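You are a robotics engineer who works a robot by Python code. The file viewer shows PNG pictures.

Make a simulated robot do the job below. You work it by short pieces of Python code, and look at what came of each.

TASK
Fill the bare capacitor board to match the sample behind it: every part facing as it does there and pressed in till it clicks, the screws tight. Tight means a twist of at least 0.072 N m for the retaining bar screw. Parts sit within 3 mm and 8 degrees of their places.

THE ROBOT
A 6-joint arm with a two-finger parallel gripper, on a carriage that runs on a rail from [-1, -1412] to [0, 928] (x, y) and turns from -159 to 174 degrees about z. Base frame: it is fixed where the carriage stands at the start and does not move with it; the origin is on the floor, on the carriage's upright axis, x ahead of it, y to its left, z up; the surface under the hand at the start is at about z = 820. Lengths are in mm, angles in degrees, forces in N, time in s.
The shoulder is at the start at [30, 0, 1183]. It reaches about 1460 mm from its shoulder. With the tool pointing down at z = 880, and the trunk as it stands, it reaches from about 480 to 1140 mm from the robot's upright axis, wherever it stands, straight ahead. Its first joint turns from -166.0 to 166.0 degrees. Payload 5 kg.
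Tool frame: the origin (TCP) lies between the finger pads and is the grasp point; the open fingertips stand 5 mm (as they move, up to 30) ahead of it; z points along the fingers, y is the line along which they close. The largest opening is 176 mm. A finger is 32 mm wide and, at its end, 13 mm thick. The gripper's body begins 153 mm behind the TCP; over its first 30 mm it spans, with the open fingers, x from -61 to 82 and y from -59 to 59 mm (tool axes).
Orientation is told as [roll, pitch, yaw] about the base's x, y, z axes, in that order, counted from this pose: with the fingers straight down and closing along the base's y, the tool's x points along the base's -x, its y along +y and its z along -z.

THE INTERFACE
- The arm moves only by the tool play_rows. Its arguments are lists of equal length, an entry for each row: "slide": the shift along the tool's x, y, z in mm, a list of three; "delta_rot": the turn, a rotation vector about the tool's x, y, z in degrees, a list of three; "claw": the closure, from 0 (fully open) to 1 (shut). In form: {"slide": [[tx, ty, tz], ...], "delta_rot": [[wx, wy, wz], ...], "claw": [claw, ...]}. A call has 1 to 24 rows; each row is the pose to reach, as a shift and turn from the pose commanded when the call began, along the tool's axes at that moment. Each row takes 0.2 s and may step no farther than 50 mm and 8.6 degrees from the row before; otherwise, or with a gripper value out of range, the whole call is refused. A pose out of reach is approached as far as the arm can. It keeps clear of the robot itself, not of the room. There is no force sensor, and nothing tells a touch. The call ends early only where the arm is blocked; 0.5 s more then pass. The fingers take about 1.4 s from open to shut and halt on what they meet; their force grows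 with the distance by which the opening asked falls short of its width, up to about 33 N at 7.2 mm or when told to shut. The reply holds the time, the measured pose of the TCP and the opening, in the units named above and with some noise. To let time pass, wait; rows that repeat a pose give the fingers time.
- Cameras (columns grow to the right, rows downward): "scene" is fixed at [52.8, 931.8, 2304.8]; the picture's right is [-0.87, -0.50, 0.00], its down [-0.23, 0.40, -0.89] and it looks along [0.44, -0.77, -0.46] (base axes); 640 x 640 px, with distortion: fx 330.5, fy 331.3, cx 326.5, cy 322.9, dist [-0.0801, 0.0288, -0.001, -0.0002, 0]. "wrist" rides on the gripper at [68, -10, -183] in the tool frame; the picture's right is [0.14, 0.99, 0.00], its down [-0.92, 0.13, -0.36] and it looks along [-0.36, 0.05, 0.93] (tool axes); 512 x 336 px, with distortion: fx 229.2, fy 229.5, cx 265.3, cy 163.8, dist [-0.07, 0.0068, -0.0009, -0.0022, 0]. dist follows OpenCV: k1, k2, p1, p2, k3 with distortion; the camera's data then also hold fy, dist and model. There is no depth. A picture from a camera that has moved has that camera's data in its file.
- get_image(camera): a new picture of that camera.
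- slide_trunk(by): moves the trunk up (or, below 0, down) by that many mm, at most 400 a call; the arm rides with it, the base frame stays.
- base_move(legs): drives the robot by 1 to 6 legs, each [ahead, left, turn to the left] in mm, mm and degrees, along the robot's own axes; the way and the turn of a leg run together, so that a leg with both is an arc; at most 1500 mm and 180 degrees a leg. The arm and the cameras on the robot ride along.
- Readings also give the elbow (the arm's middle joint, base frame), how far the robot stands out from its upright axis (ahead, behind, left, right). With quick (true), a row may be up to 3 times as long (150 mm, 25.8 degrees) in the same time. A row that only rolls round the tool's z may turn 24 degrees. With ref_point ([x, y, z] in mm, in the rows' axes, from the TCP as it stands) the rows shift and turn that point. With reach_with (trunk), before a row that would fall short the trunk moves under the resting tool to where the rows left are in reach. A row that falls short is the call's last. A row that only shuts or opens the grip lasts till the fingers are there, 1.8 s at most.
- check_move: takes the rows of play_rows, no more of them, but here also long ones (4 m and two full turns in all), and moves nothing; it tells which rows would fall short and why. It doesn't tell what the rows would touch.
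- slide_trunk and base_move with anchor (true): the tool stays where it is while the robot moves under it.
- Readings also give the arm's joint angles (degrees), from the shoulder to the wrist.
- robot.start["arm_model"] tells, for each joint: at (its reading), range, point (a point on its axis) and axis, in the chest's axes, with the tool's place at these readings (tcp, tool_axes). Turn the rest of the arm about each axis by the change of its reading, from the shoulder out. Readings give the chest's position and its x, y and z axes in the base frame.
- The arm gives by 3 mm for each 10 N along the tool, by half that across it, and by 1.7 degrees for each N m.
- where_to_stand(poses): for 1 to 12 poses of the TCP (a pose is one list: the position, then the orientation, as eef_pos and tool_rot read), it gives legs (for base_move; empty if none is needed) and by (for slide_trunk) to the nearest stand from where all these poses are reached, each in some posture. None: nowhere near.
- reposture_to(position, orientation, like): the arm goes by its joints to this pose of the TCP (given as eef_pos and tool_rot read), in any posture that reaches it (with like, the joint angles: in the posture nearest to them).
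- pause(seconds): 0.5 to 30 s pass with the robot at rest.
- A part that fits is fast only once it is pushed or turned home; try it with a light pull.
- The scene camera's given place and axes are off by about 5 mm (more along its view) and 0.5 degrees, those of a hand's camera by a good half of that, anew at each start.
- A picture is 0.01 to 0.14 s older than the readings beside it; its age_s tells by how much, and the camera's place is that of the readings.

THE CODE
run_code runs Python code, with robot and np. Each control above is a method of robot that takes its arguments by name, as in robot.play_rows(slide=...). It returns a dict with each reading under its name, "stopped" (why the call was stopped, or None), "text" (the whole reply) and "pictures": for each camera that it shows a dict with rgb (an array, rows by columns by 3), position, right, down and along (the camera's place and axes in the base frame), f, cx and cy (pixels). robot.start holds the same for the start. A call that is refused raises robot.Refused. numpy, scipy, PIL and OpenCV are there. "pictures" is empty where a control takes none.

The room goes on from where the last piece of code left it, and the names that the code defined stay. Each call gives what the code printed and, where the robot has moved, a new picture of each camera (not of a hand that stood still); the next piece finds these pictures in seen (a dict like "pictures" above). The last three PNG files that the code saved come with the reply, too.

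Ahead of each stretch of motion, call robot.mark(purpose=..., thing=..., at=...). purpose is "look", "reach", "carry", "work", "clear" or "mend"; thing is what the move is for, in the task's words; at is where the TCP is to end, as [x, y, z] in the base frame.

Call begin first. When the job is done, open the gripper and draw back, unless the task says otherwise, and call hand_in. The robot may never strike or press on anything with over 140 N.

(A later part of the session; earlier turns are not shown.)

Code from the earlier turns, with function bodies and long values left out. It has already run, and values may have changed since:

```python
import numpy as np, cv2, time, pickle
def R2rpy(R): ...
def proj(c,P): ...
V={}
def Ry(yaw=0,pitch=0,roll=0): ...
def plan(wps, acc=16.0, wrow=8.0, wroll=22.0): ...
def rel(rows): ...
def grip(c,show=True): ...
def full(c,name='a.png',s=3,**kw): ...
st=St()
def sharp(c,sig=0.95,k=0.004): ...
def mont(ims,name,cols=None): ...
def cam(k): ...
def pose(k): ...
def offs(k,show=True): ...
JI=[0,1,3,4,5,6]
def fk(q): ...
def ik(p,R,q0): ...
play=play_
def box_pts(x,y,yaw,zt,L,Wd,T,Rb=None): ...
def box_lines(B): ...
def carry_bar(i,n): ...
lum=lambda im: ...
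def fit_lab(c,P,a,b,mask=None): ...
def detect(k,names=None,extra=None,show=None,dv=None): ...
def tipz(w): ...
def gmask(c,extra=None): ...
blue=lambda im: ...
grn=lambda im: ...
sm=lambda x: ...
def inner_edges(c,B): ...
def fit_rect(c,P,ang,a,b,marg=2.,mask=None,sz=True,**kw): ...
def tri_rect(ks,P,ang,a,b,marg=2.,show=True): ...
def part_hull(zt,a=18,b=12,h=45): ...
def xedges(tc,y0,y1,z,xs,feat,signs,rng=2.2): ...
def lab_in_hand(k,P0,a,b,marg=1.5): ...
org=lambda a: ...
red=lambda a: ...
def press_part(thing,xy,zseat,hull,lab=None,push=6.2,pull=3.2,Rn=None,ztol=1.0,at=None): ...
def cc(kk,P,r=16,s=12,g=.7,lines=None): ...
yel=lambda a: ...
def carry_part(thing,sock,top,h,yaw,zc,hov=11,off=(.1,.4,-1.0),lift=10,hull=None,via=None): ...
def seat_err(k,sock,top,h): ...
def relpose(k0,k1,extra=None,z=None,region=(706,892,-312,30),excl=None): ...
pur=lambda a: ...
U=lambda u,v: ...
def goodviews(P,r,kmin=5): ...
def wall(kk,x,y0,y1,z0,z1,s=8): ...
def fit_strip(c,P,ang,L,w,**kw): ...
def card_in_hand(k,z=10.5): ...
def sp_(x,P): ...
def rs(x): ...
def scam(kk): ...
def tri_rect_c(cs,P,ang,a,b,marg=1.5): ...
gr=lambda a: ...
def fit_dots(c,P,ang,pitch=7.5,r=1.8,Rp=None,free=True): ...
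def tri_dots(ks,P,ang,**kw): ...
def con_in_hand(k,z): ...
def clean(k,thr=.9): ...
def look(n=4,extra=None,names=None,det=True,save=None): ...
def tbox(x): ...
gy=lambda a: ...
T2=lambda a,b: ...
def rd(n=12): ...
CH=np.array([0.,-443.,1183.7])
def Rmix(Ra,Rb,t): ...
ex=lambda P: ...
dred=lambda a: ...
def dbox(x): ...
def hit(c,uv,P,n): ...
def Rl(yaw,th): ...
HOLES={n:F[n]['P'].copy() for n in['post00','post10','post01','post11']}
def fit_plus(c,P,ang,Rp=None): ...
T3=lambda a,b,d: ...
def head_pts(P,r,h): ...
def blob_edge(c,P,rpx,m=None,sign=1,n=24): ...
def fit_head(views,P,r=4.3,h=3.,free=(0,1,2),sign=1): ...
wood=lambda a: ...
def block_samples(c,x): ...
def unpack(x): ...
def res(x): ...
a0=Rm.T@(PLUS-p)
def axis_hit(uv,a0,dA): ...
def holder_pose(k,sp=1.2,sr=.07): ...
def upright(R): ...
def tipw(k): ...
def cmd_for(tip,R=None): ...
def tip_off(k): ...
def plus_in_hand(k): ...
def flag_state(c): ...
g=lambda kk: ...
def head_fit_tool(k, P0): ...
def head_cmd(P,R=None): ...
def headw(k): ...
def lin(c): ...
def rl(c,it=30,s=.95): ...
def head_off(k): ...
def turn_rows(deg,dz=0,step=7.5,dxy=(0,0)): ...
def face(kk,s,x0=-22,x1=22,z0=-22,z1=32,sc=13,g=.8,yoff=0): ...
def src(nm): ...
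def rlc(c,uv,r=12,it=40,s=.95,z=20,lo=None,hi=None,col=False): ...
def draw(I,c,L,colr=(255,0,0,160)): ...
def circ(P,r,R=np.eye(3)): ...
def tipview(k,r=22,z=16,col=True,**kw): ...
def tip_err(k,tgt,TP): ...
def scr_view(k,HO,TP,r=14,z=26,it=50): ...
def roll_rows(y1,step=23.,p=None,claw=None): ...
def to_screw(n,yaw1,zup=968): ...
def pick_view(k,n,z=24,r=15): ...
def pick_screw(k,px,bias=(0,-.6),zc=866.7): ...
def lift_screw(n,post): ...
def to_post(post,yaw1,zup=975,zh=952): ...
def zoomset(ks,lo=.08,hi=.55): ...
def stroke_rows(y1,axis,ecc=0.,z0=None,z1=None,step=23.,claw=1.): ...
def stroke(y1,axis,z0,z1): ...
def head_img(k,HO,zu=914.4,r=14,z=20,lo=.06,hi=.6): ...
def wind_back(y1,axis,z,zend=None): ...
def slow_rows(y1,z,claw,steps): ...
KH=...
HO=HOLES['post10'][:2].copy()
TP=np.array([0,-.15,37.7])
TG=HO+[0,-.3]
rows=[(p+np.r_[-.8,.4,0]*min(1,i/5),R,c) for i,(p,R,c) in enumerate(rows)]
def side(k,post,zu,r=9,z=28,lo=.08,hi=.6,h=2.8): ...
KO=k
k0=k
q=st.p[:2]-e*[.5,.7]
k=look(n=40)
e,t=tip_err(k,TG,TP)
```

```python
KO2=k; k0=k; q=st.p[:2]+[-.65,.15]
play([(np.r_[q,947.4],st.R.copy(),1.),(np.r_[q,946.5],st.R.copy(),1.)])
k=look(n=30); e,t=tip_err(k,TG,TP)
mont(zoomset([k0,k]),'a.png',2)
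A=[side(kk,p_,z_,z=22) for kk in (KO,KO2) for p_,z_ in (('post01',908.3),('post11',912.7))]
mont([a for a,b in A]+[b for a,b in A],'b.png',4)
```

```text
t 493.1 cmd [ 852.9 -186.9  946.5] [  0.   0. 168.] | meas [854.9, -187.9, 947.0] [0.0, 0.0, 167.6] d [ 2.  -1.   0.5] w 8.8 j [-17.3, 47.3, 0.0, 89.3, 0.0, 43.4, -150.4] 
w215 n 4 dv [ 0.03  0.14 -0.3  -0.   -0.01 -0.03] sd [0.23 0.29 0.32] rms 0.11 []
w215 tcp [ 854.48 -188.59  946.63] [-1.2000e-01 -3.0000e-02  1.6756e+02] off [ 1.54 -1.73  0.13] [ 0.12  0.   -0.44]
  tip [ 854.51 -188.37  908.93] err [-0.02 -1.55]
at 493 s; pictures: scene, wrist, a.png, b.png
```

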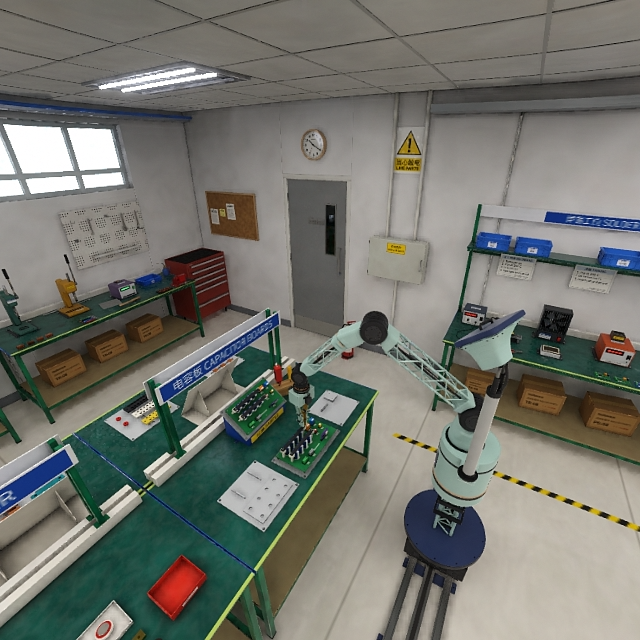

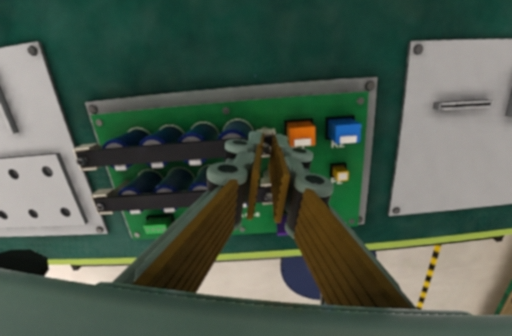

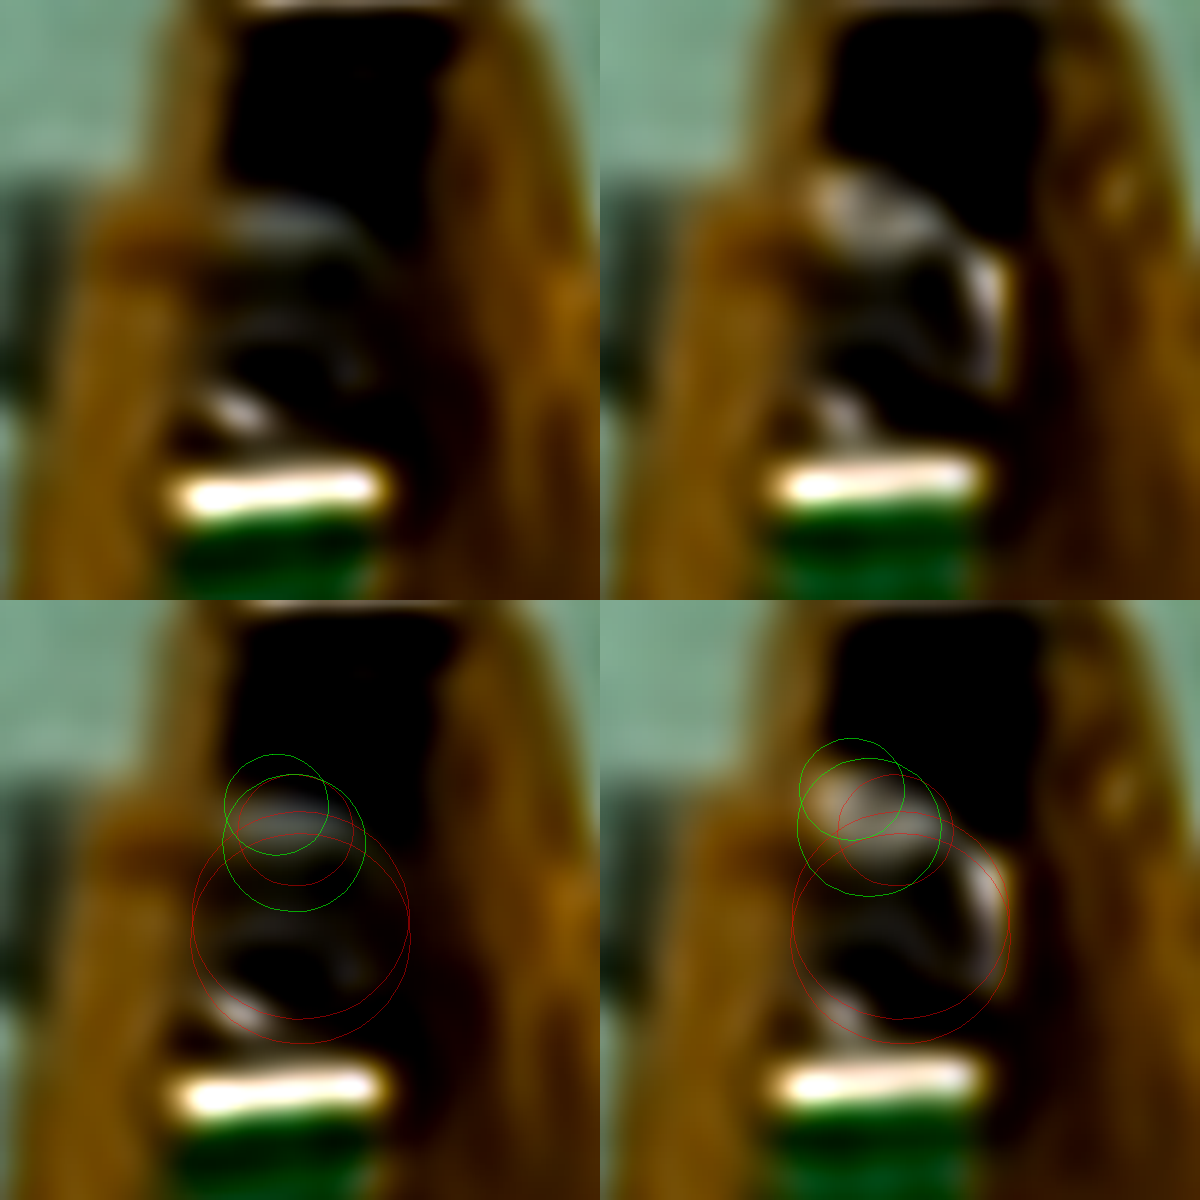

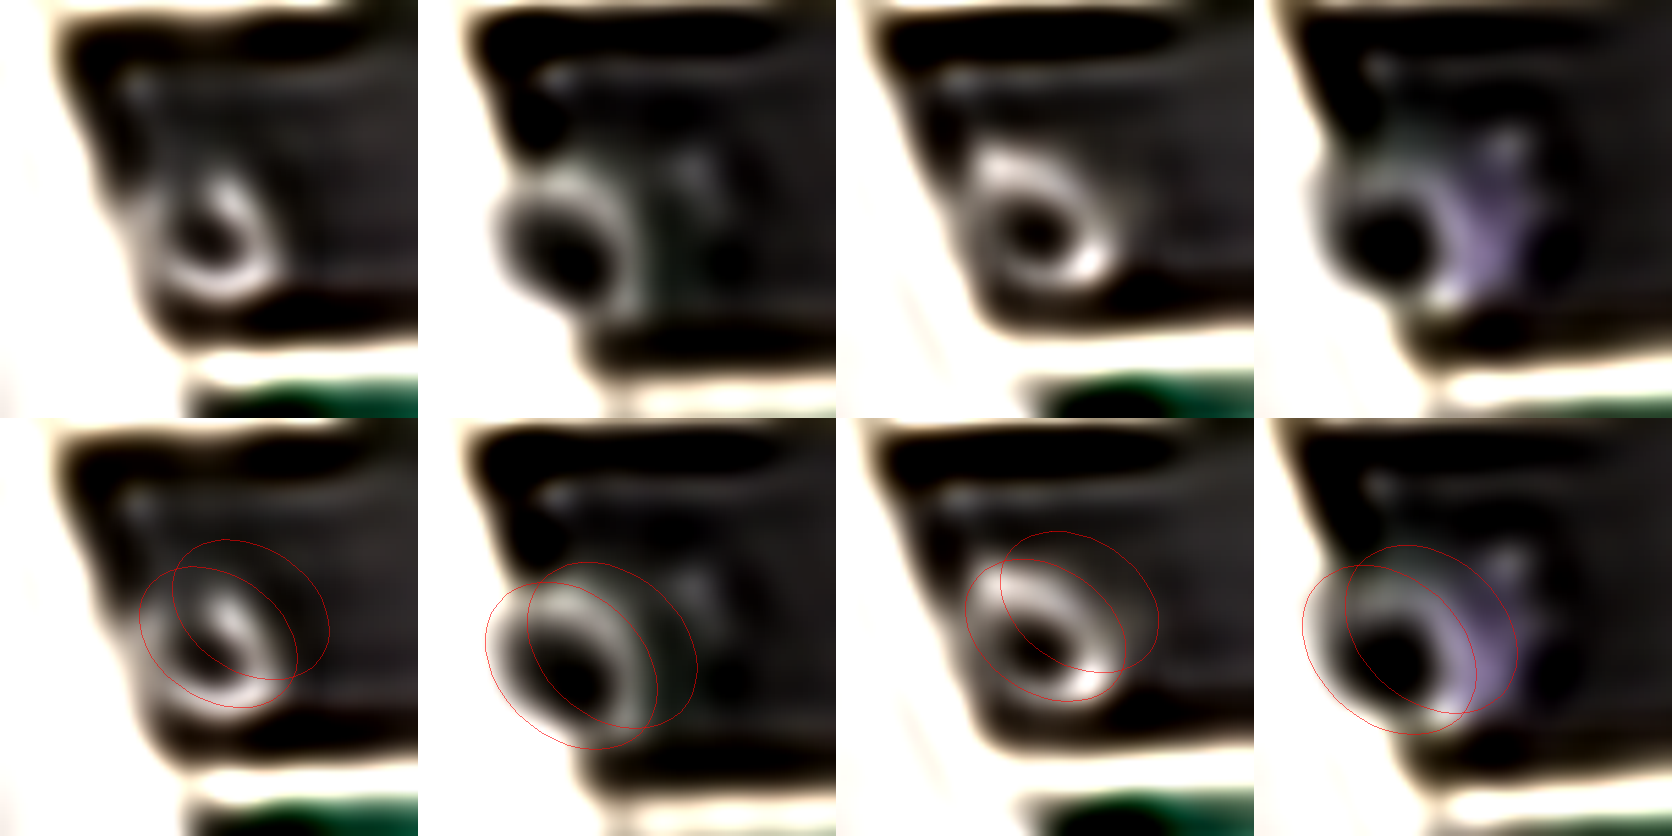

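```python
k0=k; q=np.array([853.0,-186.25])
play([(np.r_[q,946.9],st.R.copy(),1.),(np.r_[q,946.7],st.R.copy(),1.)])
k=look(n=30); e,t=tip_err(k,TG,TP)
if np.linalg.norm(e)<.75:
    play([(np.r_[q,945.2],st.R.copy(),1.),(np.r_[q,943.2],st.R.copy(),1.)])
    k0=k; k=look(n=30); e,t=tip_err(k,TG,TP)
mont(zoomset([k0,k]),'a.png',2)
```

```text
t 493.6 cmd [ 853.  -186.2  946.7] [  0.   0. 168.] | meas [853.1, -187.1, 946.3] [0.0, 0.0, 167.6] d [ 0.1 -0.8 -0.4] w 8.8 j [-17.3, 47.2, 0.0, 89.4, 0.0, 43.4, -150.3] 
w216 n 4 dv [-0.12  0.06  0.33  0.01 -0.01  0.  ] sd [0.23 0.29 0.32] rms 0.13 []
w216 tcp [ 853.76 -187.45  946.4 ] [-3.0000e-02  4.0000e-02  1.6754e+02] off [ 0.76 -1.2  -0.3 ] [ 0.03 -0.04 -0.46]
  tip [ 853.82 -187.28  908.7 ] err [-0.71 -0.47]
at 494 s; pictures: scene, wrist, a.png
```

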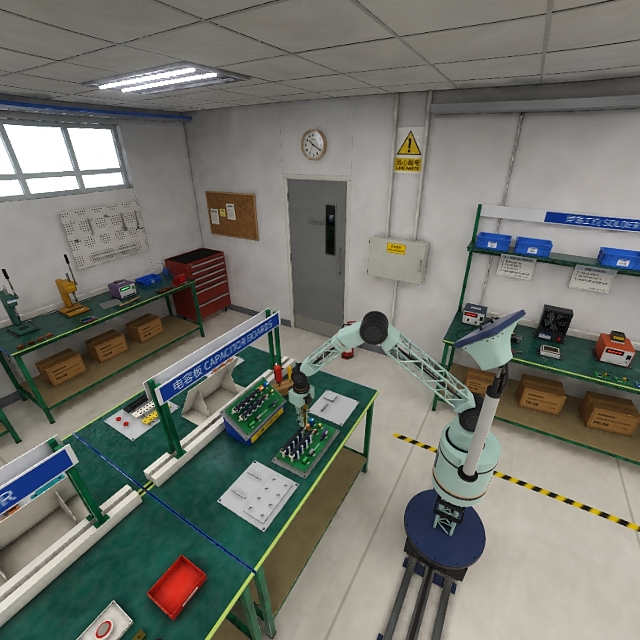

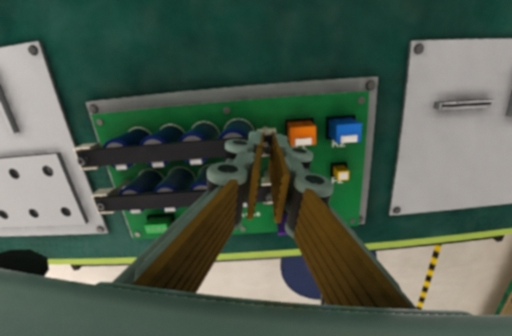

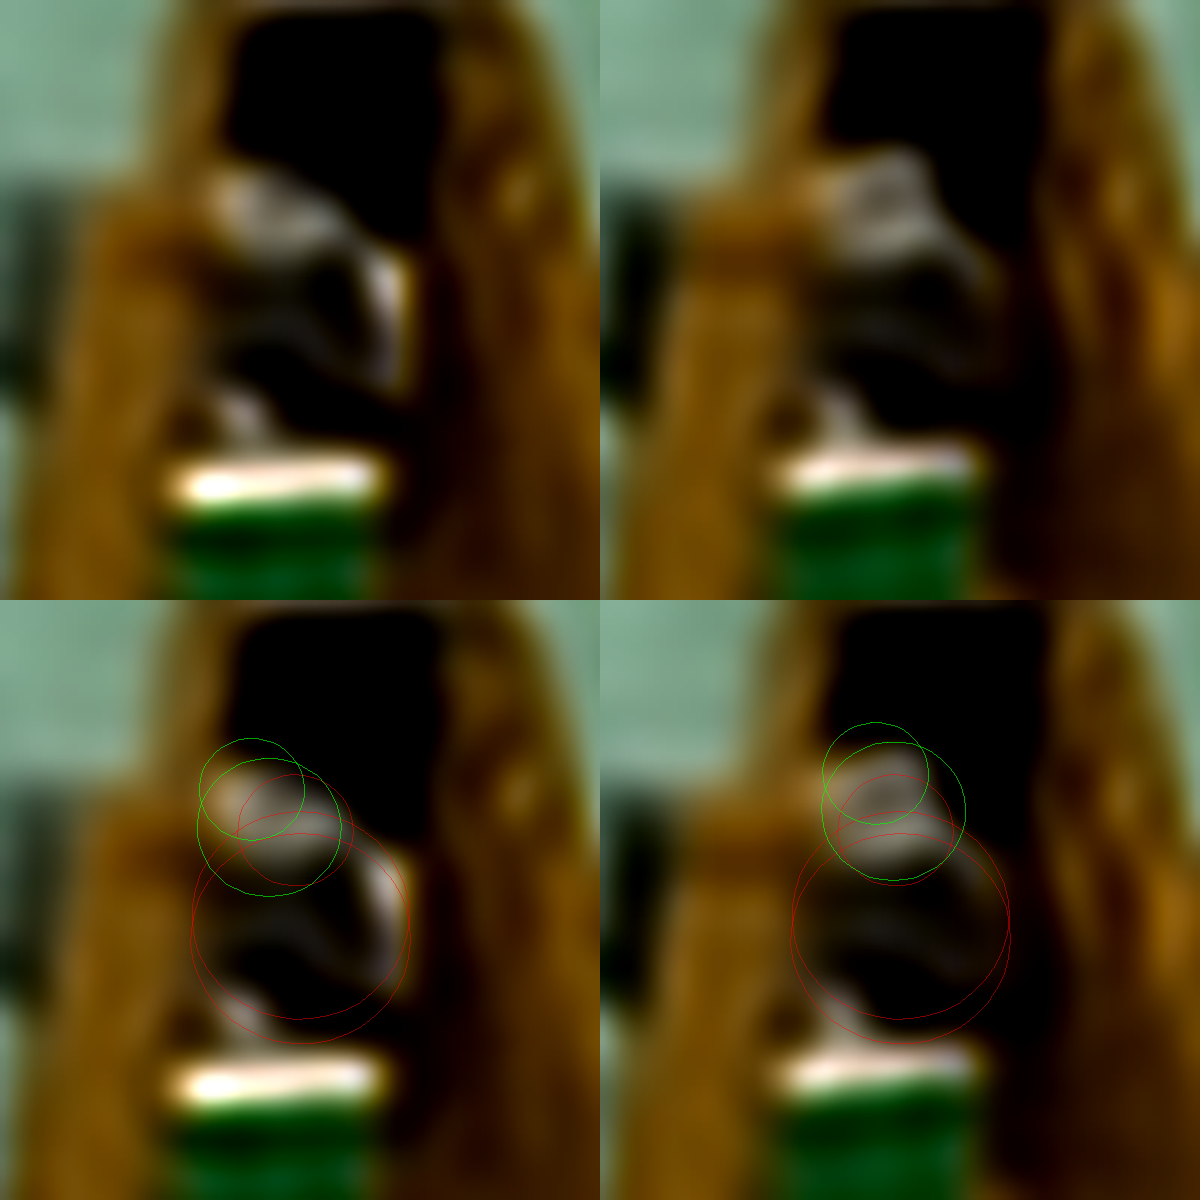

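```python
k0=k; q=st.p[:2]+[.45,.2]
play([(np.r_[q,946.4],st.R.copy(),1.),(np.r_[q,945.0],st.R.copy(),1.),(np.r_[q,943.2],st.R.copy(),1.)])
k=look(n=30); e,t=tip_err(k,TG,TP)
mont(zoomset([k0,k]),'a.png',2)
```

```text
t 494.7 cmd [ 853.4 -186.   943.2] [  0.   0. 168.] | meas [854.6, -188.0, 942.7] [0.0, 0.0, 167.6] d [ 1.1 -1.9 -0.5] w 8.8 j [-17.3, 47.5, 0.0, 89.4, 0.0, 43.1, -150.4] 
w217 n 4 dv [-0.31  0.06  0.17  0.   -0.01 -0.01] sd [0.23 0.28 0.31] rms 0.13 []
w217 tcp [ 854.35 -188.05  942.22] [-8.0000e-02 -5.0000e-02  1.6757e+02] off [ 0.9  -2.   -0.98] [ 0.09  0.03 -0.43]
  tip [ 854.36 -187.84  904.52] err [-0.17 -1.03]
at 495 s; pictures: scene, wrist, a.png
```

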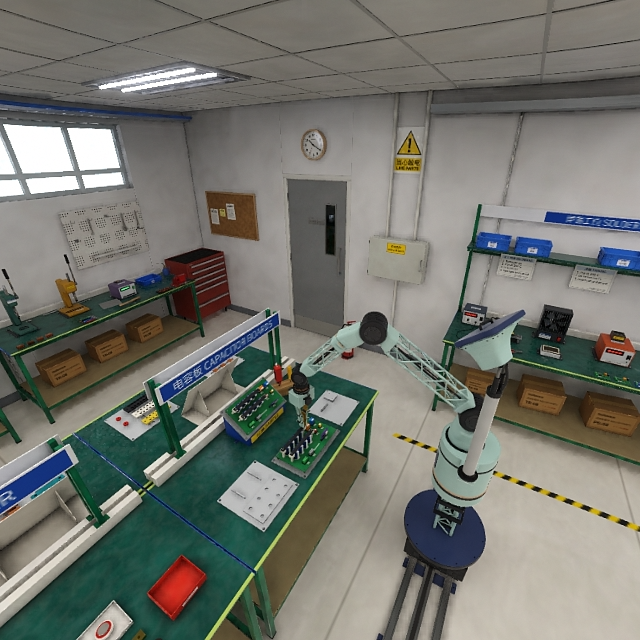

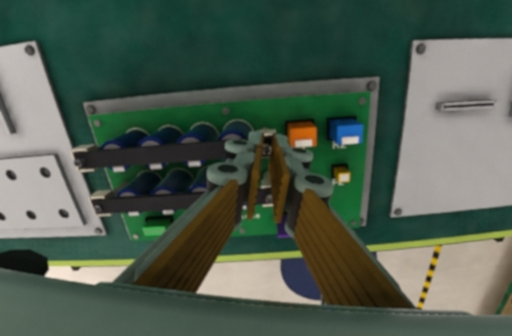

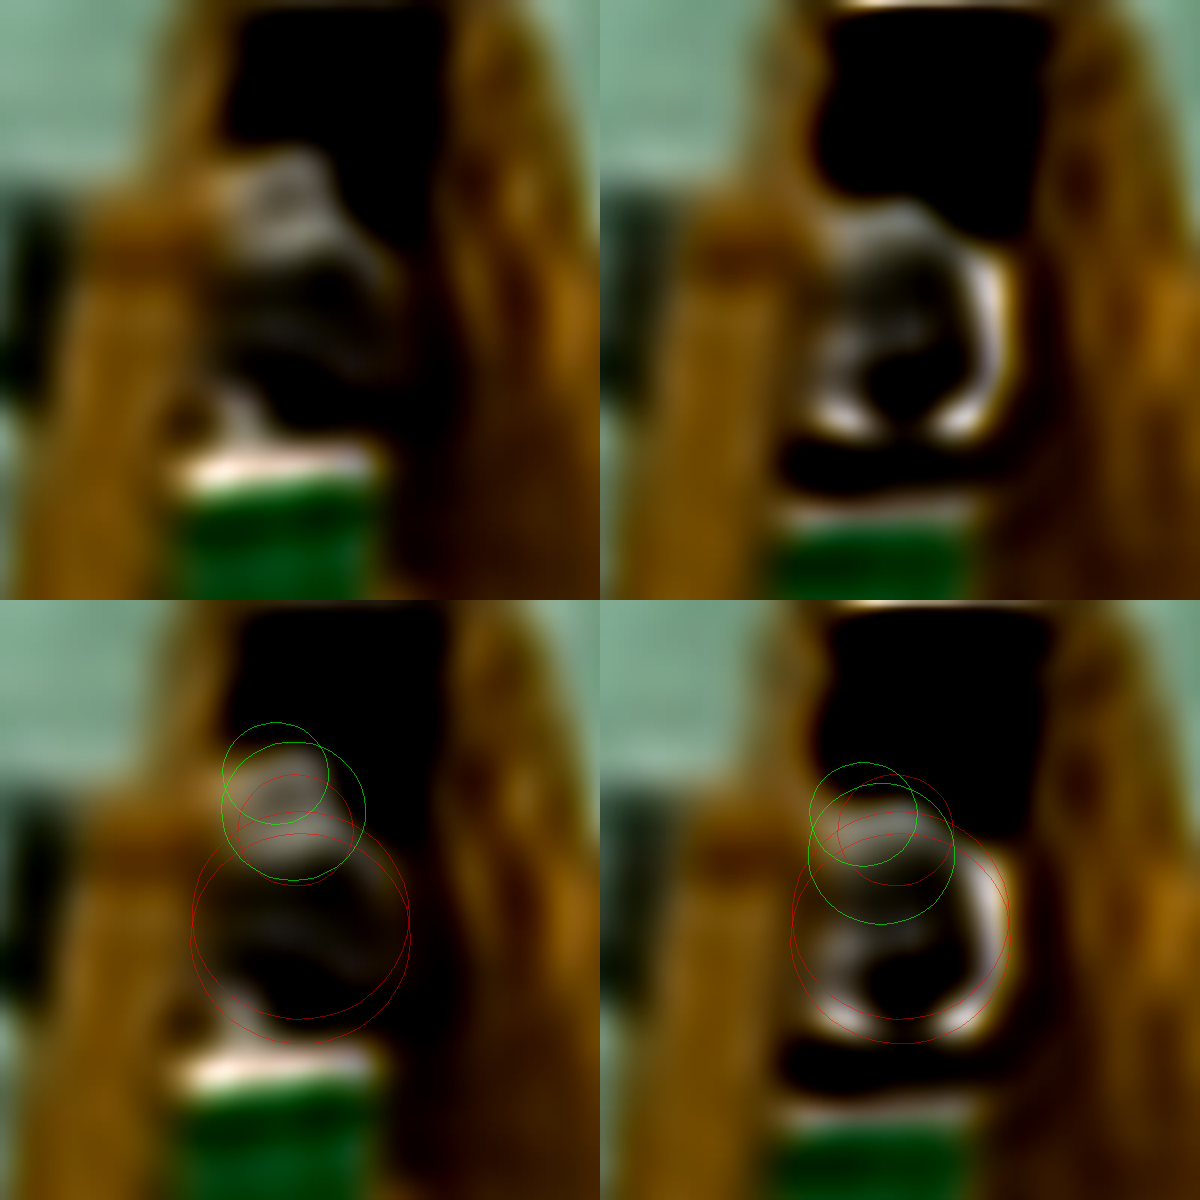

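```python
k0=k; q=st.p[:2]+[0,.75]
play([(np.r_[q,943.0],st.R.copy(),1.),(np.r_[q,942.6],st.R.copy(),1.)])
k=look(n=20); e,t=tip_err(k,HO,TP)
if np.linalg.norm(e)<.8:
    play([(np.r_[q,941.2],st.R.copy(),1.),(np.r_[q,939.7],st.R.copy(),1.),(np.r_[q,938.3],st.R.copy(),1.)])
    k0=k; k=look(n=30); e,t=tip_err(k,HO,TP)
mont(zoomset([k0,k]),'a.png',2)
```

```text
t 495.4 cmd [ 853.4 -185.3  942.6] [  0.   0. 168.] | meas [855.4, -185.2, 942.5] [0.0, 0.0, 167.6] d [ 1.9  0.1 -0.1] w 8.8 j [-17.4, 47.6, 0.0, 89.3, 0.0, 43.2, -150.2] 
w218 n 4 dv [-0.03  0.06 -0.39 -0.01 -0.01 -0.06] sd [0.23 0.29 0.31] rms 0.15 []
w218 tcp [ 854.47 -186.46  942.22] [-3.000e-02 -8.000e-02  1.676e+02] off [ 1.02 -1.16 -0.38] [ 0.05  0.08 -0.4 ]
  tip [ 854.46 -186.29  904.52] err [-0.07  0.23]
t 496.4 cmd [ 853.4 -185.3  938.3] [  0.   0. 168.] | meas [854.2, -186.5, 937.6] [0.0, 0.0, 167.6] d [ 0.8 -1.2 -0.7] w 8.8 j [-17.4, 47.8, 0.0, 89.4, 0.0, 42.8, -150.3] 
w219 n 4 dv [ 0.77 -0.5  -0.58 -0.03 -0.03 -0.03] sd [0.23 0.28 0.32] rms 0.2 []
w219 tcp [ 854.21 -186.66  937.92] [-1.0000e-02 -5.0000e-02  1.6757e+02] off [ 0.76 -1.36 -0.38] [ 0.02  0.05 -0.43]
  tip [ 854.21 -186.5   900.22] err [-0.32  0.01]
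at 496 s; pictures: scene, wrist, a.png
```

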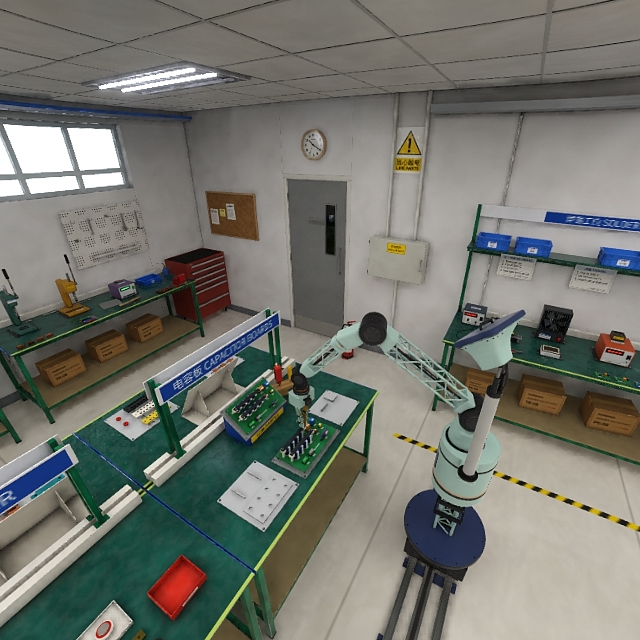

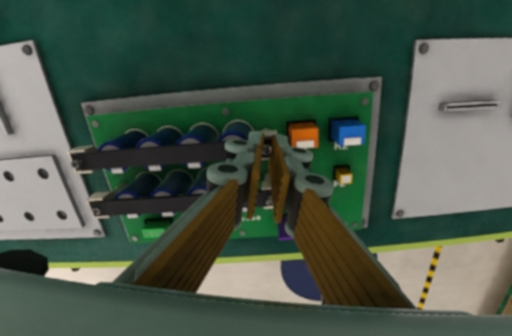

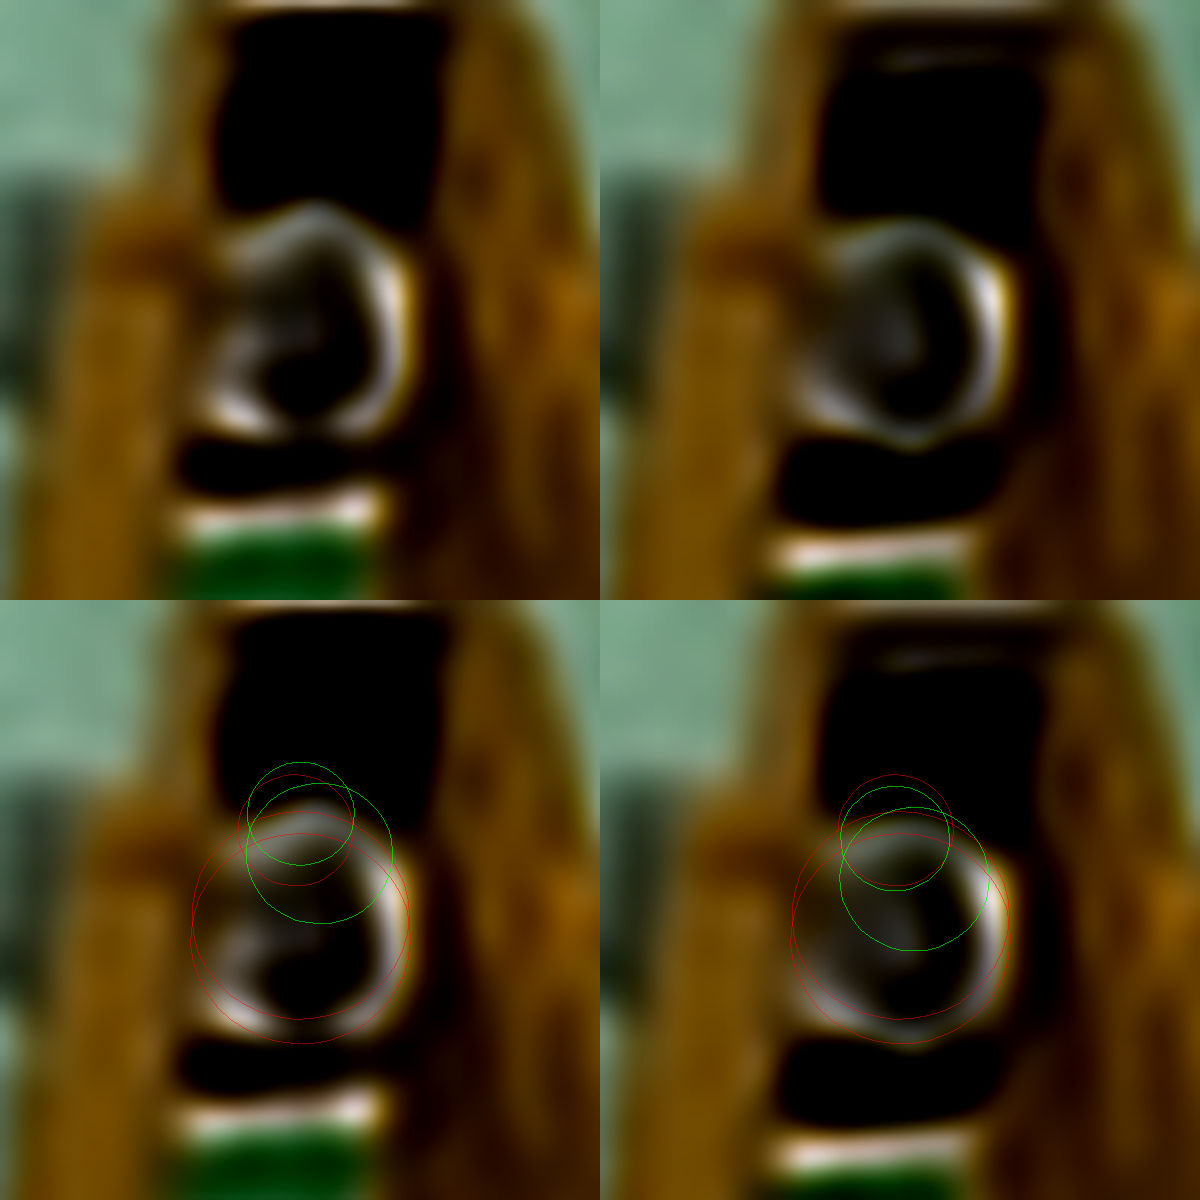

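```python
k0=k; q=st.p[:2]+[.1,-.1]
play([(np.r_[q,936.8],st.R.copy(),1.),(np.r_[q,935.2],st.R.copy(),1.)])
k=look(n=40); relpose(k0,k)
mont(zoomset([k0,k]),'a.png',2)
```

```text
t 497.0 cmd [ 853.6 -185.4  935.2] [  0.   0. 168.] | meas [854.2, -186.5, 937.5] [0.1, 0.0, 167.6] d [ 0.6 -1.1  2.3] w 8.8 j [-17.4, 47.9, 0.0, 89.3, -0.1, 42.8, -150.2] 
w220 n 4 dv [ 0.68 -0.5  -0.52 -0.04 -0.02 -0.03] sd [0.23 0.28 0.31] rms 0.16 []
w220 tcp [ 854.18 -186.59  937.85] [ 3.0000e-02 -3.0000e-02  1.6757e+02] off [ 0.63 -1.19  2.65] [-0.02  0.03 -0.43]
w219 -> w220 n 7628 motion [ 0.05  0.03 -0.05 -0.04  0.03 -0.  ]
at 497 s; pictures: scene, wrist, a.png
```

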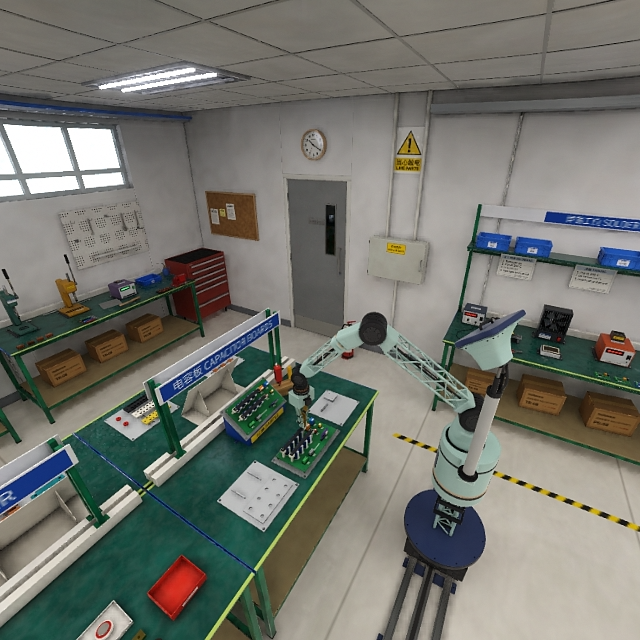

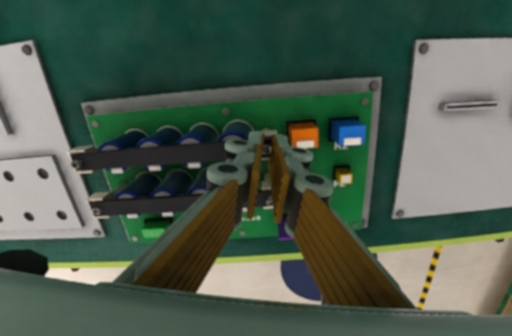

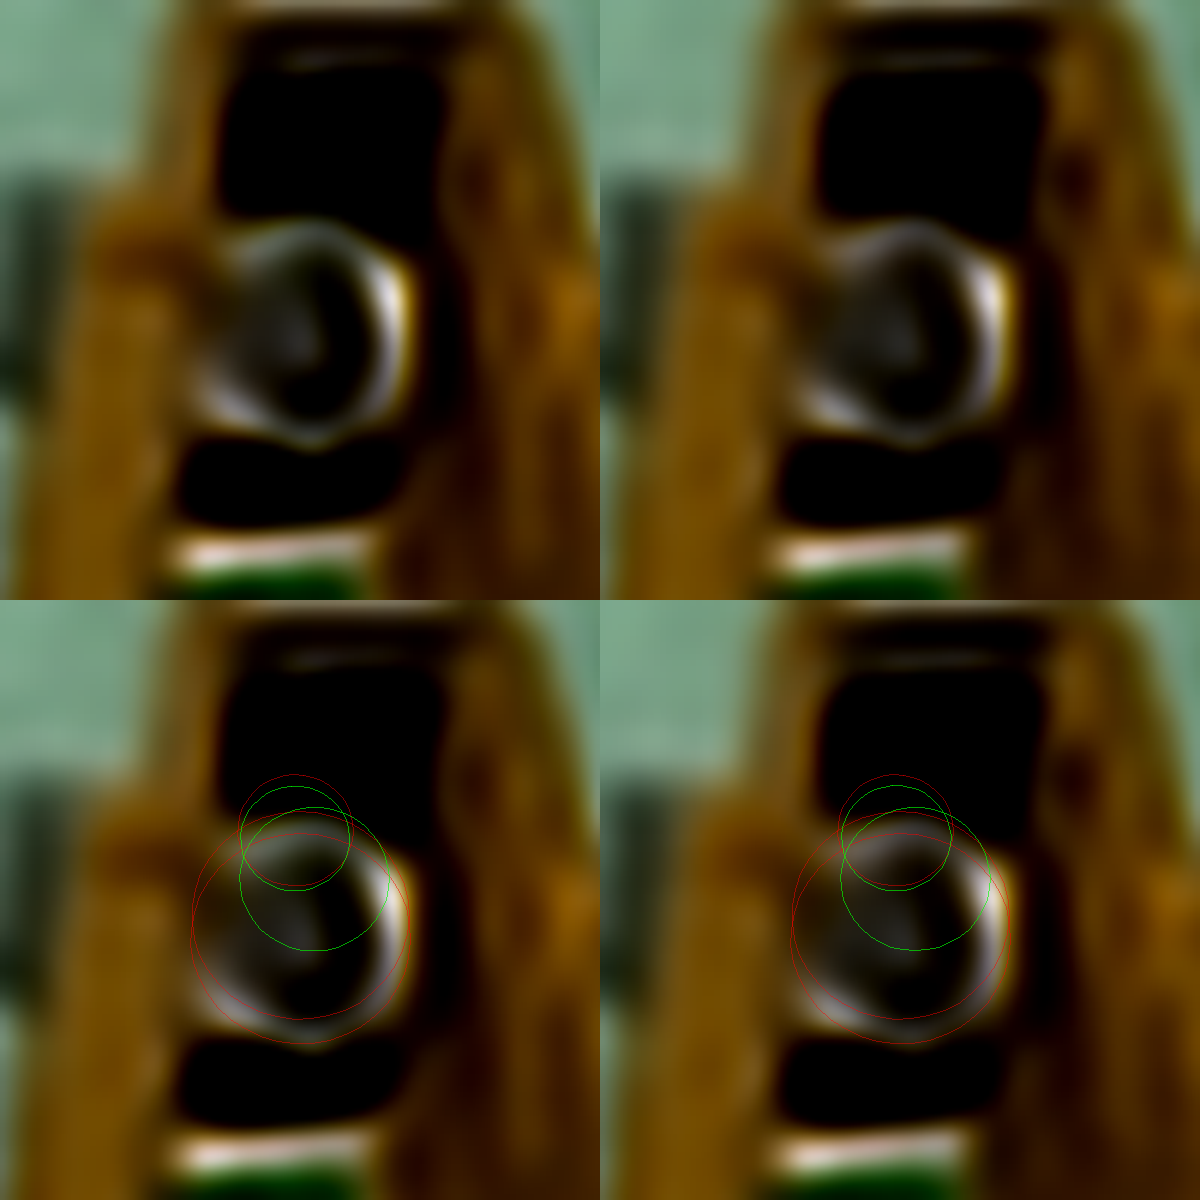

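```python
robot.mark(purpose='work',thing='retaining bar screw',at=[854.5,-186.5,937])
AX=HO+[-.7,.7]
rows=stroke_rows(-150.,AX,ecc=0,z0=936.4,z1=936.0,step=23.9)
play(rows,quick=True); st.yaw=-150.
k=look(n=20); ims=head_img(k,HO); mont(ims,'a.png',2)
```

```text
t 501.1 cmd [ 853.8 -185.8  936. ] [   0.    0. -150.] | meas [853.8, -185.9, 937.0] [0.1, -0.1, -150.3] d [-0.  -0.1  1. ] w 8.8 j [-17.4, 47.8, 0.0, 89.5, 0.0, 42.6, 167.7] 
w221 n 5 dv [ 0.28 -0.13 -0.43  0.   -0.01  0.02] sd [0.25 0.28 0.28] rms 0.14 []
w221 tcp [ 854.44 -187.25  936.97] [-5.0000e-02  9.0000e-02 -1.5044e+02] off [ 0.61 -1.44  0.97] [ 0.09 -0.06 -0.44]
at 501 s; pictures: scene, wrist, a.png
```

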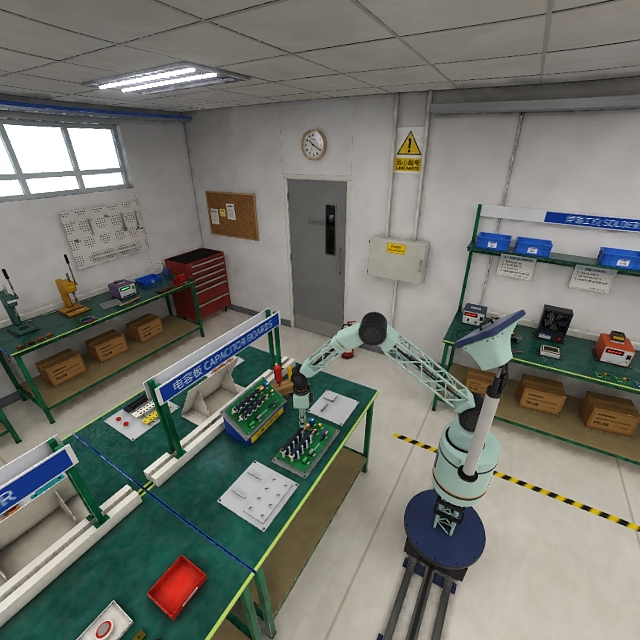

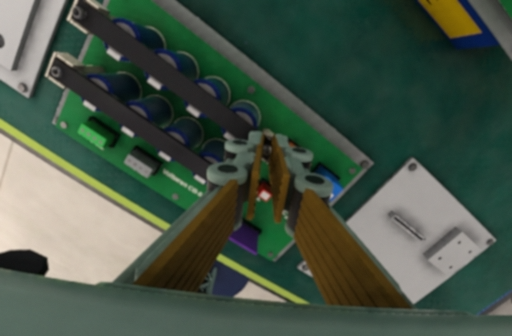

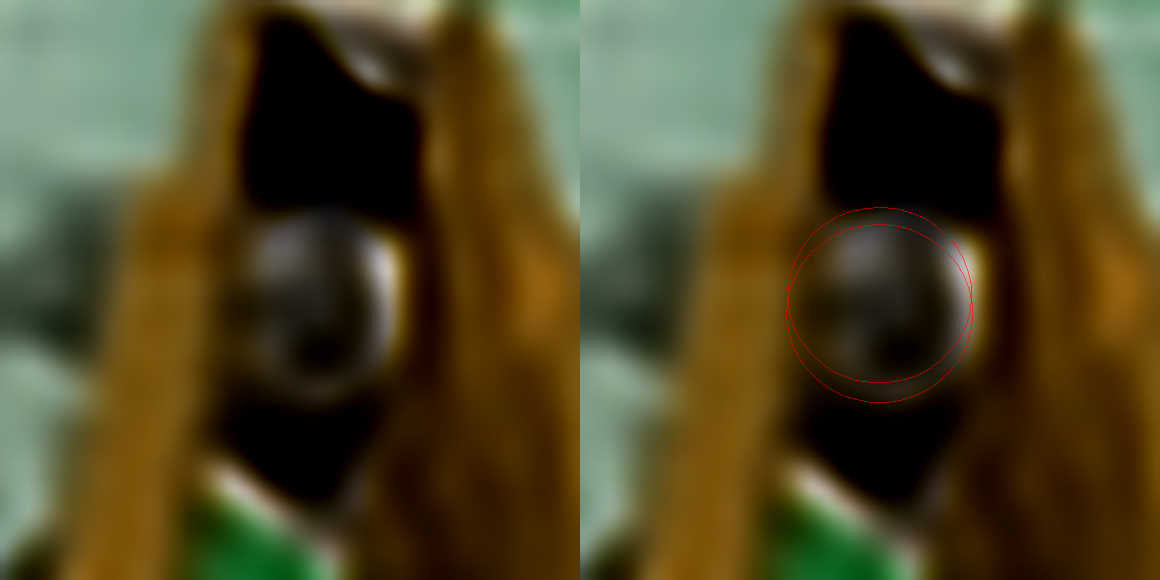

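```python
for i in range(140,160):
    kk='w%d'%i; dp,dr=offs(kk,False); print(kk,np.round(V[kk]['cmd'],1),np.round(dp,2),np.round(dr,2),V[kk]['w'])
print(robot.start['arm_model'])
```

```text
w140 [1159.7 -402.6 1085.3] [-0.79 -1.06  1.01] [0.04 0.34 0.03] 54.9
w141 [1205.1 -426.4  990.6] [-0.37 -2.69  1.04] [-0.03  0.12 -0.04] 54.9
w142 [1205.7 -425.4  990.6] [ 0.6  -2.24  0.21] [-0.11  0.14  0.02] 41.7
w143 [ 864.7 -542.9 1038. ] [-1.48 -1.61 -2.38] [-0.08  0.06 -0.2 ] 41.7
w144 [ 865.6 -542.2 1020.1] [-1.04 -1.   -0.92] [-0.21  0.08 -0.24] 41.7
w145 [ 865.8 -541.4 1011.1] [-0.08 -2.32 -1.83] [-0.16  0.11 -0.34] 41.7
w146 [ 865.4 -541.4 1007.9] [-1.04 -2.37 -0.89] [-0.12 -0.   -0.28] 41.7
w147 [ 865.4 -541.7 1004.9] [ 0.   -1.12  2.1 ] [-0.23  0.01 -0.06] 41.7
w148 [ 865.4 -541.7 1049.9] [ 0.62 -2.2  -1.01] [-0.08  0.07 -0.28] 41.7
w149 [ 865.4 -541.7 1049.9] [ 0.62 -2.2  -1.01] [-0.08  0.07 -0.28] 41.7
w150 [ 865.1 -541.2 1013.2] [ 0.24  0.15 -1.42] [-0.19  0.08 -0.35] 41.7
w151 [ 865.  -542.3 1012. ] [-0.45 -1.49 -0.5 ] [-0.13  0.1  -0.3 ] 41.7
w152 [ 865.5 -542.1 1006. ] [ 0.33 -0.93  1.62] [-0.31  0.38 -0.27] 41.7
w153 [ 865.3 -542.  1006. ] [ 0.81 -1.    1.13] [0.13 0.45 0.07] 41.7
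w154 [ 865.7 -542.1 1006. ] [-0.78 -1.63  0.67] [ 0.22 -0.39  0.19] 41.7
w155 [ 865.  -542.2 1013. ] [ 0.58 -1.82 -1.38] [-0.04  0.09 -0.21] 41.7
w156 [ 865.3 -542.5 1000.8] [ 0.1  -0.55  6.31] [-0.13 -0.16 -0.05] 41.7
w157 [ 864.7 -541.6 1030. ] [ 0.64 -0.51 -1.91] [ 0.14  0.04 -0.17] 41.7
w158 [1205.7 -425.4 1068.6] [ 0.19 -2.15 -2.39] [ 0.2   0.03 -0.15] 41.7
w159 [1205.4 -425.4  992. ] [ 1.19 -0.76 -0.03] [-0.04  0.03 -0.23] 41.7
{'at': [34.35, 31.97, 0.0, 98.86, -0.01, 49.18, -34.35], 'range': [[-164.0, 164.0], [-84.0, 118.0], [0.0, 0.0], [2.0, 147.0], [-164.0, 164.0], [-115.0, 115.0], [-172.0, 172.0]], 'point': [[30.0, 0.0, -178.0], [30.0, 0.0, 0.0], [115.2, -58.2, 165.3], [345.5, -215.6, 527.3], [463.8, -296.5, 462.9], [663.6, -433.1, 253.8], [663.6, -433.1, 183.8]], 'axis': [[0.0, 0.0, -1.0], [0.5643, 0.8256, 0.0], [0.0, 0.0, 0.0], [0.5643, 0.8256, 0.0], [0.6247, -0.427, -0.6538], [0.5642, 0.8256, -0.0001], [-0.0001, 0.0, -1.0]], 'slides': [False, False, False, False, False, False, False], 'tcp': [663.6, -433.1, -79.2], 'tool_axes': [[-1.0, 0.0, 0.0001], [0.0, 1.0, 0.0], [-0.0001, 0.0, -1.0]]}
at 501 s; pictures: none, as the robot has not moved
```

```python
print(CH, JI, st.r['joint angles'])
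def jt(p,R,q0): 
    q=ik(p,R,q0); a,B=fk(q); return q,np.linalg.norm(a-p)
q0=np.array([a for i,a in enumerate(st.r['joint angles']) if i!=2])
for th in (20,):
    for z in (990,1080):
        print('grasp',th,z,np.round(jt(np.array([1207,-429.7,z]),Rl(-29,th),np.array([-5,60,50,-20,45,47.]))[0],1))
for th in (20,29):
    for post in ('post00','post11'):
        P=np.r_[HOLES[post][:2],1076]; q=jt(P,Rl(0,th),np.array([-20,45,85,0,45,20.]))[0]; out={0:q}
        for sgn in (1,-1):
            qq=q.copy()
            for y in np.arange(10,211,10)*sgn: qq=jt(P,Rl(y,th),qq)[0]; out[y]=qq
        print(th,post)
        for y in sorted(out):
            if y%30==0: print('  ',y,np.round(out[y],0))
```

```text
[   0.  -443.  1183.7] [0, 1, 3, 4, 5, 6] [-17.4, 47.8, 0.0, 89.5, 0.0, 42.6, 167.7]
grasp 20 990 [ -3.6  67.1  39.6 -12.7  56.9  38.1]
grasp 20 1080 [ -3.6  65.   33.5 -11.8  65.   36.1]
20 post00
   -210 [-13.  44.  82.  14.  70. 216.]
   -180 [-16.  46.  77.   6.  77. 194.]
   -150 [-20.  46.  76.  -4.  78. 171.]
   -120 [-23.  44.  80. -12.  72. 149.]
   -90 [-26.  41.  88. -20.  62. 127.]
   -60 [-27.  36.  97. -27.  49. 105.]
   -30 [-25.  33. 105. -30.  34.  79.]
   0 [-21.  30. 110. -19.  22.  38.]
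   30 [-17.  30. 110.  13.  21. -25.]
   60 [-13.  32. 106.  29.  31. -71.]
   90 [-11.  36.  99.  28.  45. -99.]
   120 [ -11.   40.   90.   22.   59. -122.]
   150 [ -13.   44.   82.   14.   70. -144.]
   180 [ -16.   46.   77.    6.   77. -166.]
   210 [ -20.   46.   76.   -4.   78. -189.]
20 post11
   -210 [-23.  54.  59.  16.  80. 228.]
   -180 [-26.  59.  49.   8.  91. 204.]
   -150 [-29.  60.  45.  -0.  95. 179.]
   -120 [-32.  58.  49.  -9.  90. 153.]
   -90 [-34.  53.  60. -17.  79. 129.]
   -60 [-35.  48.  72. -22.  64. 106.]
   -30 [-35.  43.  83. -25.  48.  80.]
   0 [-32.  40.  90. -19.  35.  46.]
   30 [-28.  39.  92.   1.  29.  -3.]
   60 [-24.  40.  89.  20.  36. -50.]
   90 [-22.  44.  82.  25.  50. -83.]
   120 [ -22.   49.   71.   22.   65. -108.]
   150 [ -23.   54.   59.   16.   80. -132.]
   180 [ -26.   59.   49.    8.   91. -156.]
   210 [ -29.   60.   45.   -0.   95. -181.]
29 post00
   -210 [-11.  47.  76.  19.  80. 214.]
   -180 [-15.  51.  68.   7.  89. 193.]
   -150 [-20.  51.  68.  -5.  90. 172.]
   -120 [-25.  48.  74. -16.  82. 151.]
   -90 [-29.  43.  85. -27.  69. 132.]
   -60 [-30.  38.  98. -38.  51. 116.]
   -30 [-28.  32. 109. -50.  32. 100.]
   0 [-23.  29. 116. -56.  13.  75.]
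   30 [-16.  29. 117.  50.   9. -62.]
   60 [-10.  31. 111.  53.  28. -96.]
   90 [  -7.   36.  101.   41.   47. -113.]
   120 [  -8.   42.   88.   30.   65. -129.]
   150 [ -11.   47.   76.   19.   80. -146.]
   180 [ -15.   51.   68.    7.   89. -167.]
   210 [ -20.   51.   68.   -5.   90. -188.]
29 post11
   -210 [-21.  58.  52.  22.  89. 227.]
   -180 [-24.  66.  34.  12. 106. 205.]
   -150 [-29.  71.  24.  -1. 115. 179.]
   -120 [-33.  65.  36. -13. 105. 153.]
   -90 [-36.  57.  54. -23.  87. 131.]
   -60 [-38.  49.  72. -31.  67. 113.]
   -30 [-38.  43.  87. -39.  46.  94.]
   0 [-34.  38.  97. -39.  26.  67.]
   30 [-28.  36. 100.   3.  14.  -5.]
   60 [-23.  38.  96.  40.  27. -70.]
   90 [-19.  43.  85.  38.  48. -96.]
   120 [ -19.   50.   70.   31.   69. -115.]
   150 [ -21.   58.   52.   22.   89. -133.]
   180 [ -24.   66.   34.   12.  106. -155.]
   210 [ -29.   71.   24.   -1.  115. -181.]
at 501 s; pictures: none, as the robot has not moved
```

```python
robot.mark(purpose='clear',thing='retaining bar screw',at=[853.8,-185.8,968])
grip(.905)
KR4=look(n=20)
RD=Rl(-29,20); GD=np.array([1206.3,-426.3,985.]); pre=GD-112*RD[:,2]
robot.mark(purpose='reach',thing='screwdriver',at=[1206.5,-428,985])
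rows=plan([dict(p=np.r_[st.p[:2],972],R=Ry(-142),r=16,v=16),dict(p=np.array([985,-385,1065.]),R=Rl(-72,12),r=90,claw=.66,at=.3),dict(p=pre,R=RD,v=30)])
for p,R,c in rows: print(np.round(p,1),np.round(R2rpy(R),1),c)
print(robot.check_move(**rel(rows))['text'])
```

```text
t 501.6 cmd [ 853.8 -185.8  936. ] [   0.    0. -150.] | meas [853.7, -186.0, 937.0] [0.1, 0.0, -150.1] d [-0.1 -0.2  1. ] w 16.9 j [-17.4, 47.8, 0.0, 89.5, 0.0, 42.6, 167.5] 
w222 n 5 dv [ 0.18 -0.15 -0.53 -0.01 -0.01  0.02] sd [0.24 0.27 0.28] rms 0.1 []
w222 tcp [ 854.33 -187.33  936.84] [-4.0000e-02  1.1000e-01 -1.5024e+02] off [ 0.5  -1.52  0.84] [ 0.09 -0.07 -0.23]
[ 853.8 -185.8  941.9] [   0.     0.  -148.7] 0.905
[ 853.8 -185.8  956.8] [   0.     0.  -145.4] 0.905
[ 856.4 -189.8  970.8] [ 1.000e-01 -1.000e-01 -1.414e+02] 0.905
[ 865.7 -203.8  980.4] [   0.6   -1.  -135.7] 0.905
[ 879.9 -225.3  990.5] [   1.2   -2.2 -128.2] 0.905
[ 894.2 -247.1 1000.6] [   1.6   -3.6 -120.6] 0.66
[ 908.5 -268.8 1010.8] [   1.8   -4.9 -113. ] 0.66
[ 922.8 -290.6 1020.9] [   1.9   -6.3 -105.4] 0.66
[ 937.2 -312.4 1031.1] [  1.8  -7.7 -97.7] 0.66
[ 952.3 -333.  1040.9] [  1.4  -9.1 -90.1] 0.66
[ 969.4 -350.8 1049.6] [  0.9 -10.4 -82.4] 0.66
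[ 988.7 -365.8 1057.4] [  0.3 -11.6 -74.6] 0.66
[1011.9 -378.8 1064.7] [  0.3 -12.9 -67.3] 0.66
[1038.4 -388.7 1071. ] [  0.6 -14.2 -60.3] 0.66
[1066.4 -394.7 1075.9] [  0.8 -15.4 -53.6] 0.66
[1094.9 -398.3 1079.8] [  0.8 -16.7 -47. ] 0.66
[1123.5 -401.8 1083.6] [  0.6 -17.9 -40.5] 0.66
[1150.4 -405.  1087.2] [  0.3 -19.1 -34.2] 0.66
[1167.2 -407.1 1089.5] [  0.1 -19.8 -30.3] 0.66
[1172.8 -407.7 1090.2] [  0. -20. -29.] 0.66
every row is in reach
at 502 s; pictures: scene, wrist
```

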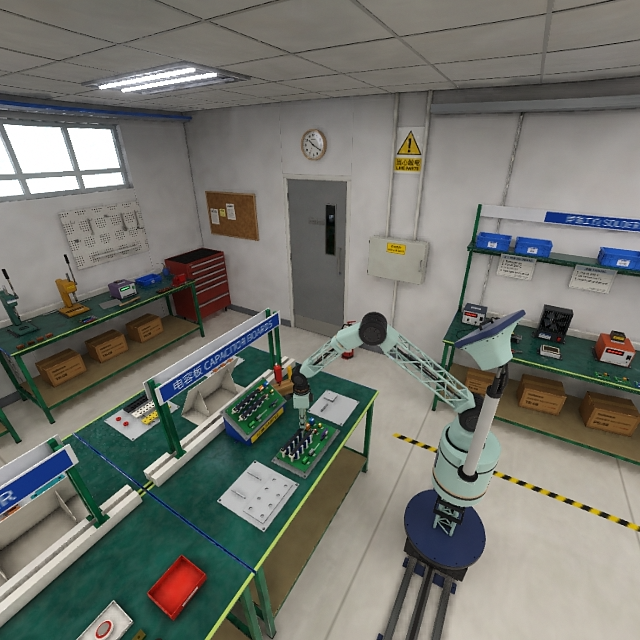

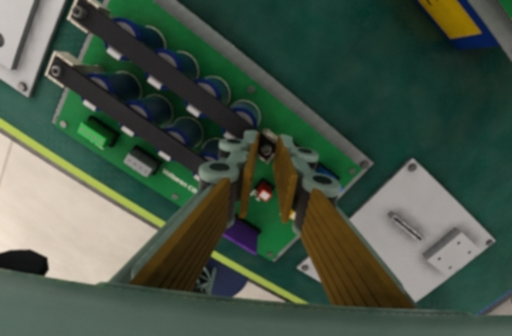

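```python
play(rows)
k=look(n=12,det=False); c=cam(k)
# the driver's top mark, from the earlier grasp view
p142,R142=pose('w142'); print('a0',a0, 'plus world then',p142+R142@a0)
o=fit_plus(c,p142+R142@a0,0); print(o['P'],o.get('ang'),o['rms'])
Bx=box_pts(*(p142+R142@a0)[:2],-29,1047,40,40,105)
full(sharp(c,.9,.02),'a.png',lines=box_lines(Bx)+box_lines(box_pts(1185.9,-466.1,61,893,190,70,72)))
```

```text
t 506.1 cmd [1172.8 -407.7 1090.2] [  0. -20. -29.] | meas [1171.9, -406.8, 1090.6] [-0.3, -19.7, -28.9] d [-0.9  0.9  0.4] w 59.8 j [-5.1, 59.4, 0.0, 44.8, -12.9, 59.9, 38.9] 
w223 tcp [1173.37 -405.8  1089.73] [ -0.19 -19.83 -28.94] off [ 0.58  1.92 -0.51] [-0.08  0.23 -0.  ]
a0 [-2.77714575e+01 -2.76458757e-02 -5.03773213e+01] plus world then [1205.39109416 -426.99262226 1048.32635236]
[1207.06143831 -424.22644103 1048.32635236] -29.68600107135524 2.1433143388701503
at 506 s; pictures: scene, wrist, a.png
```

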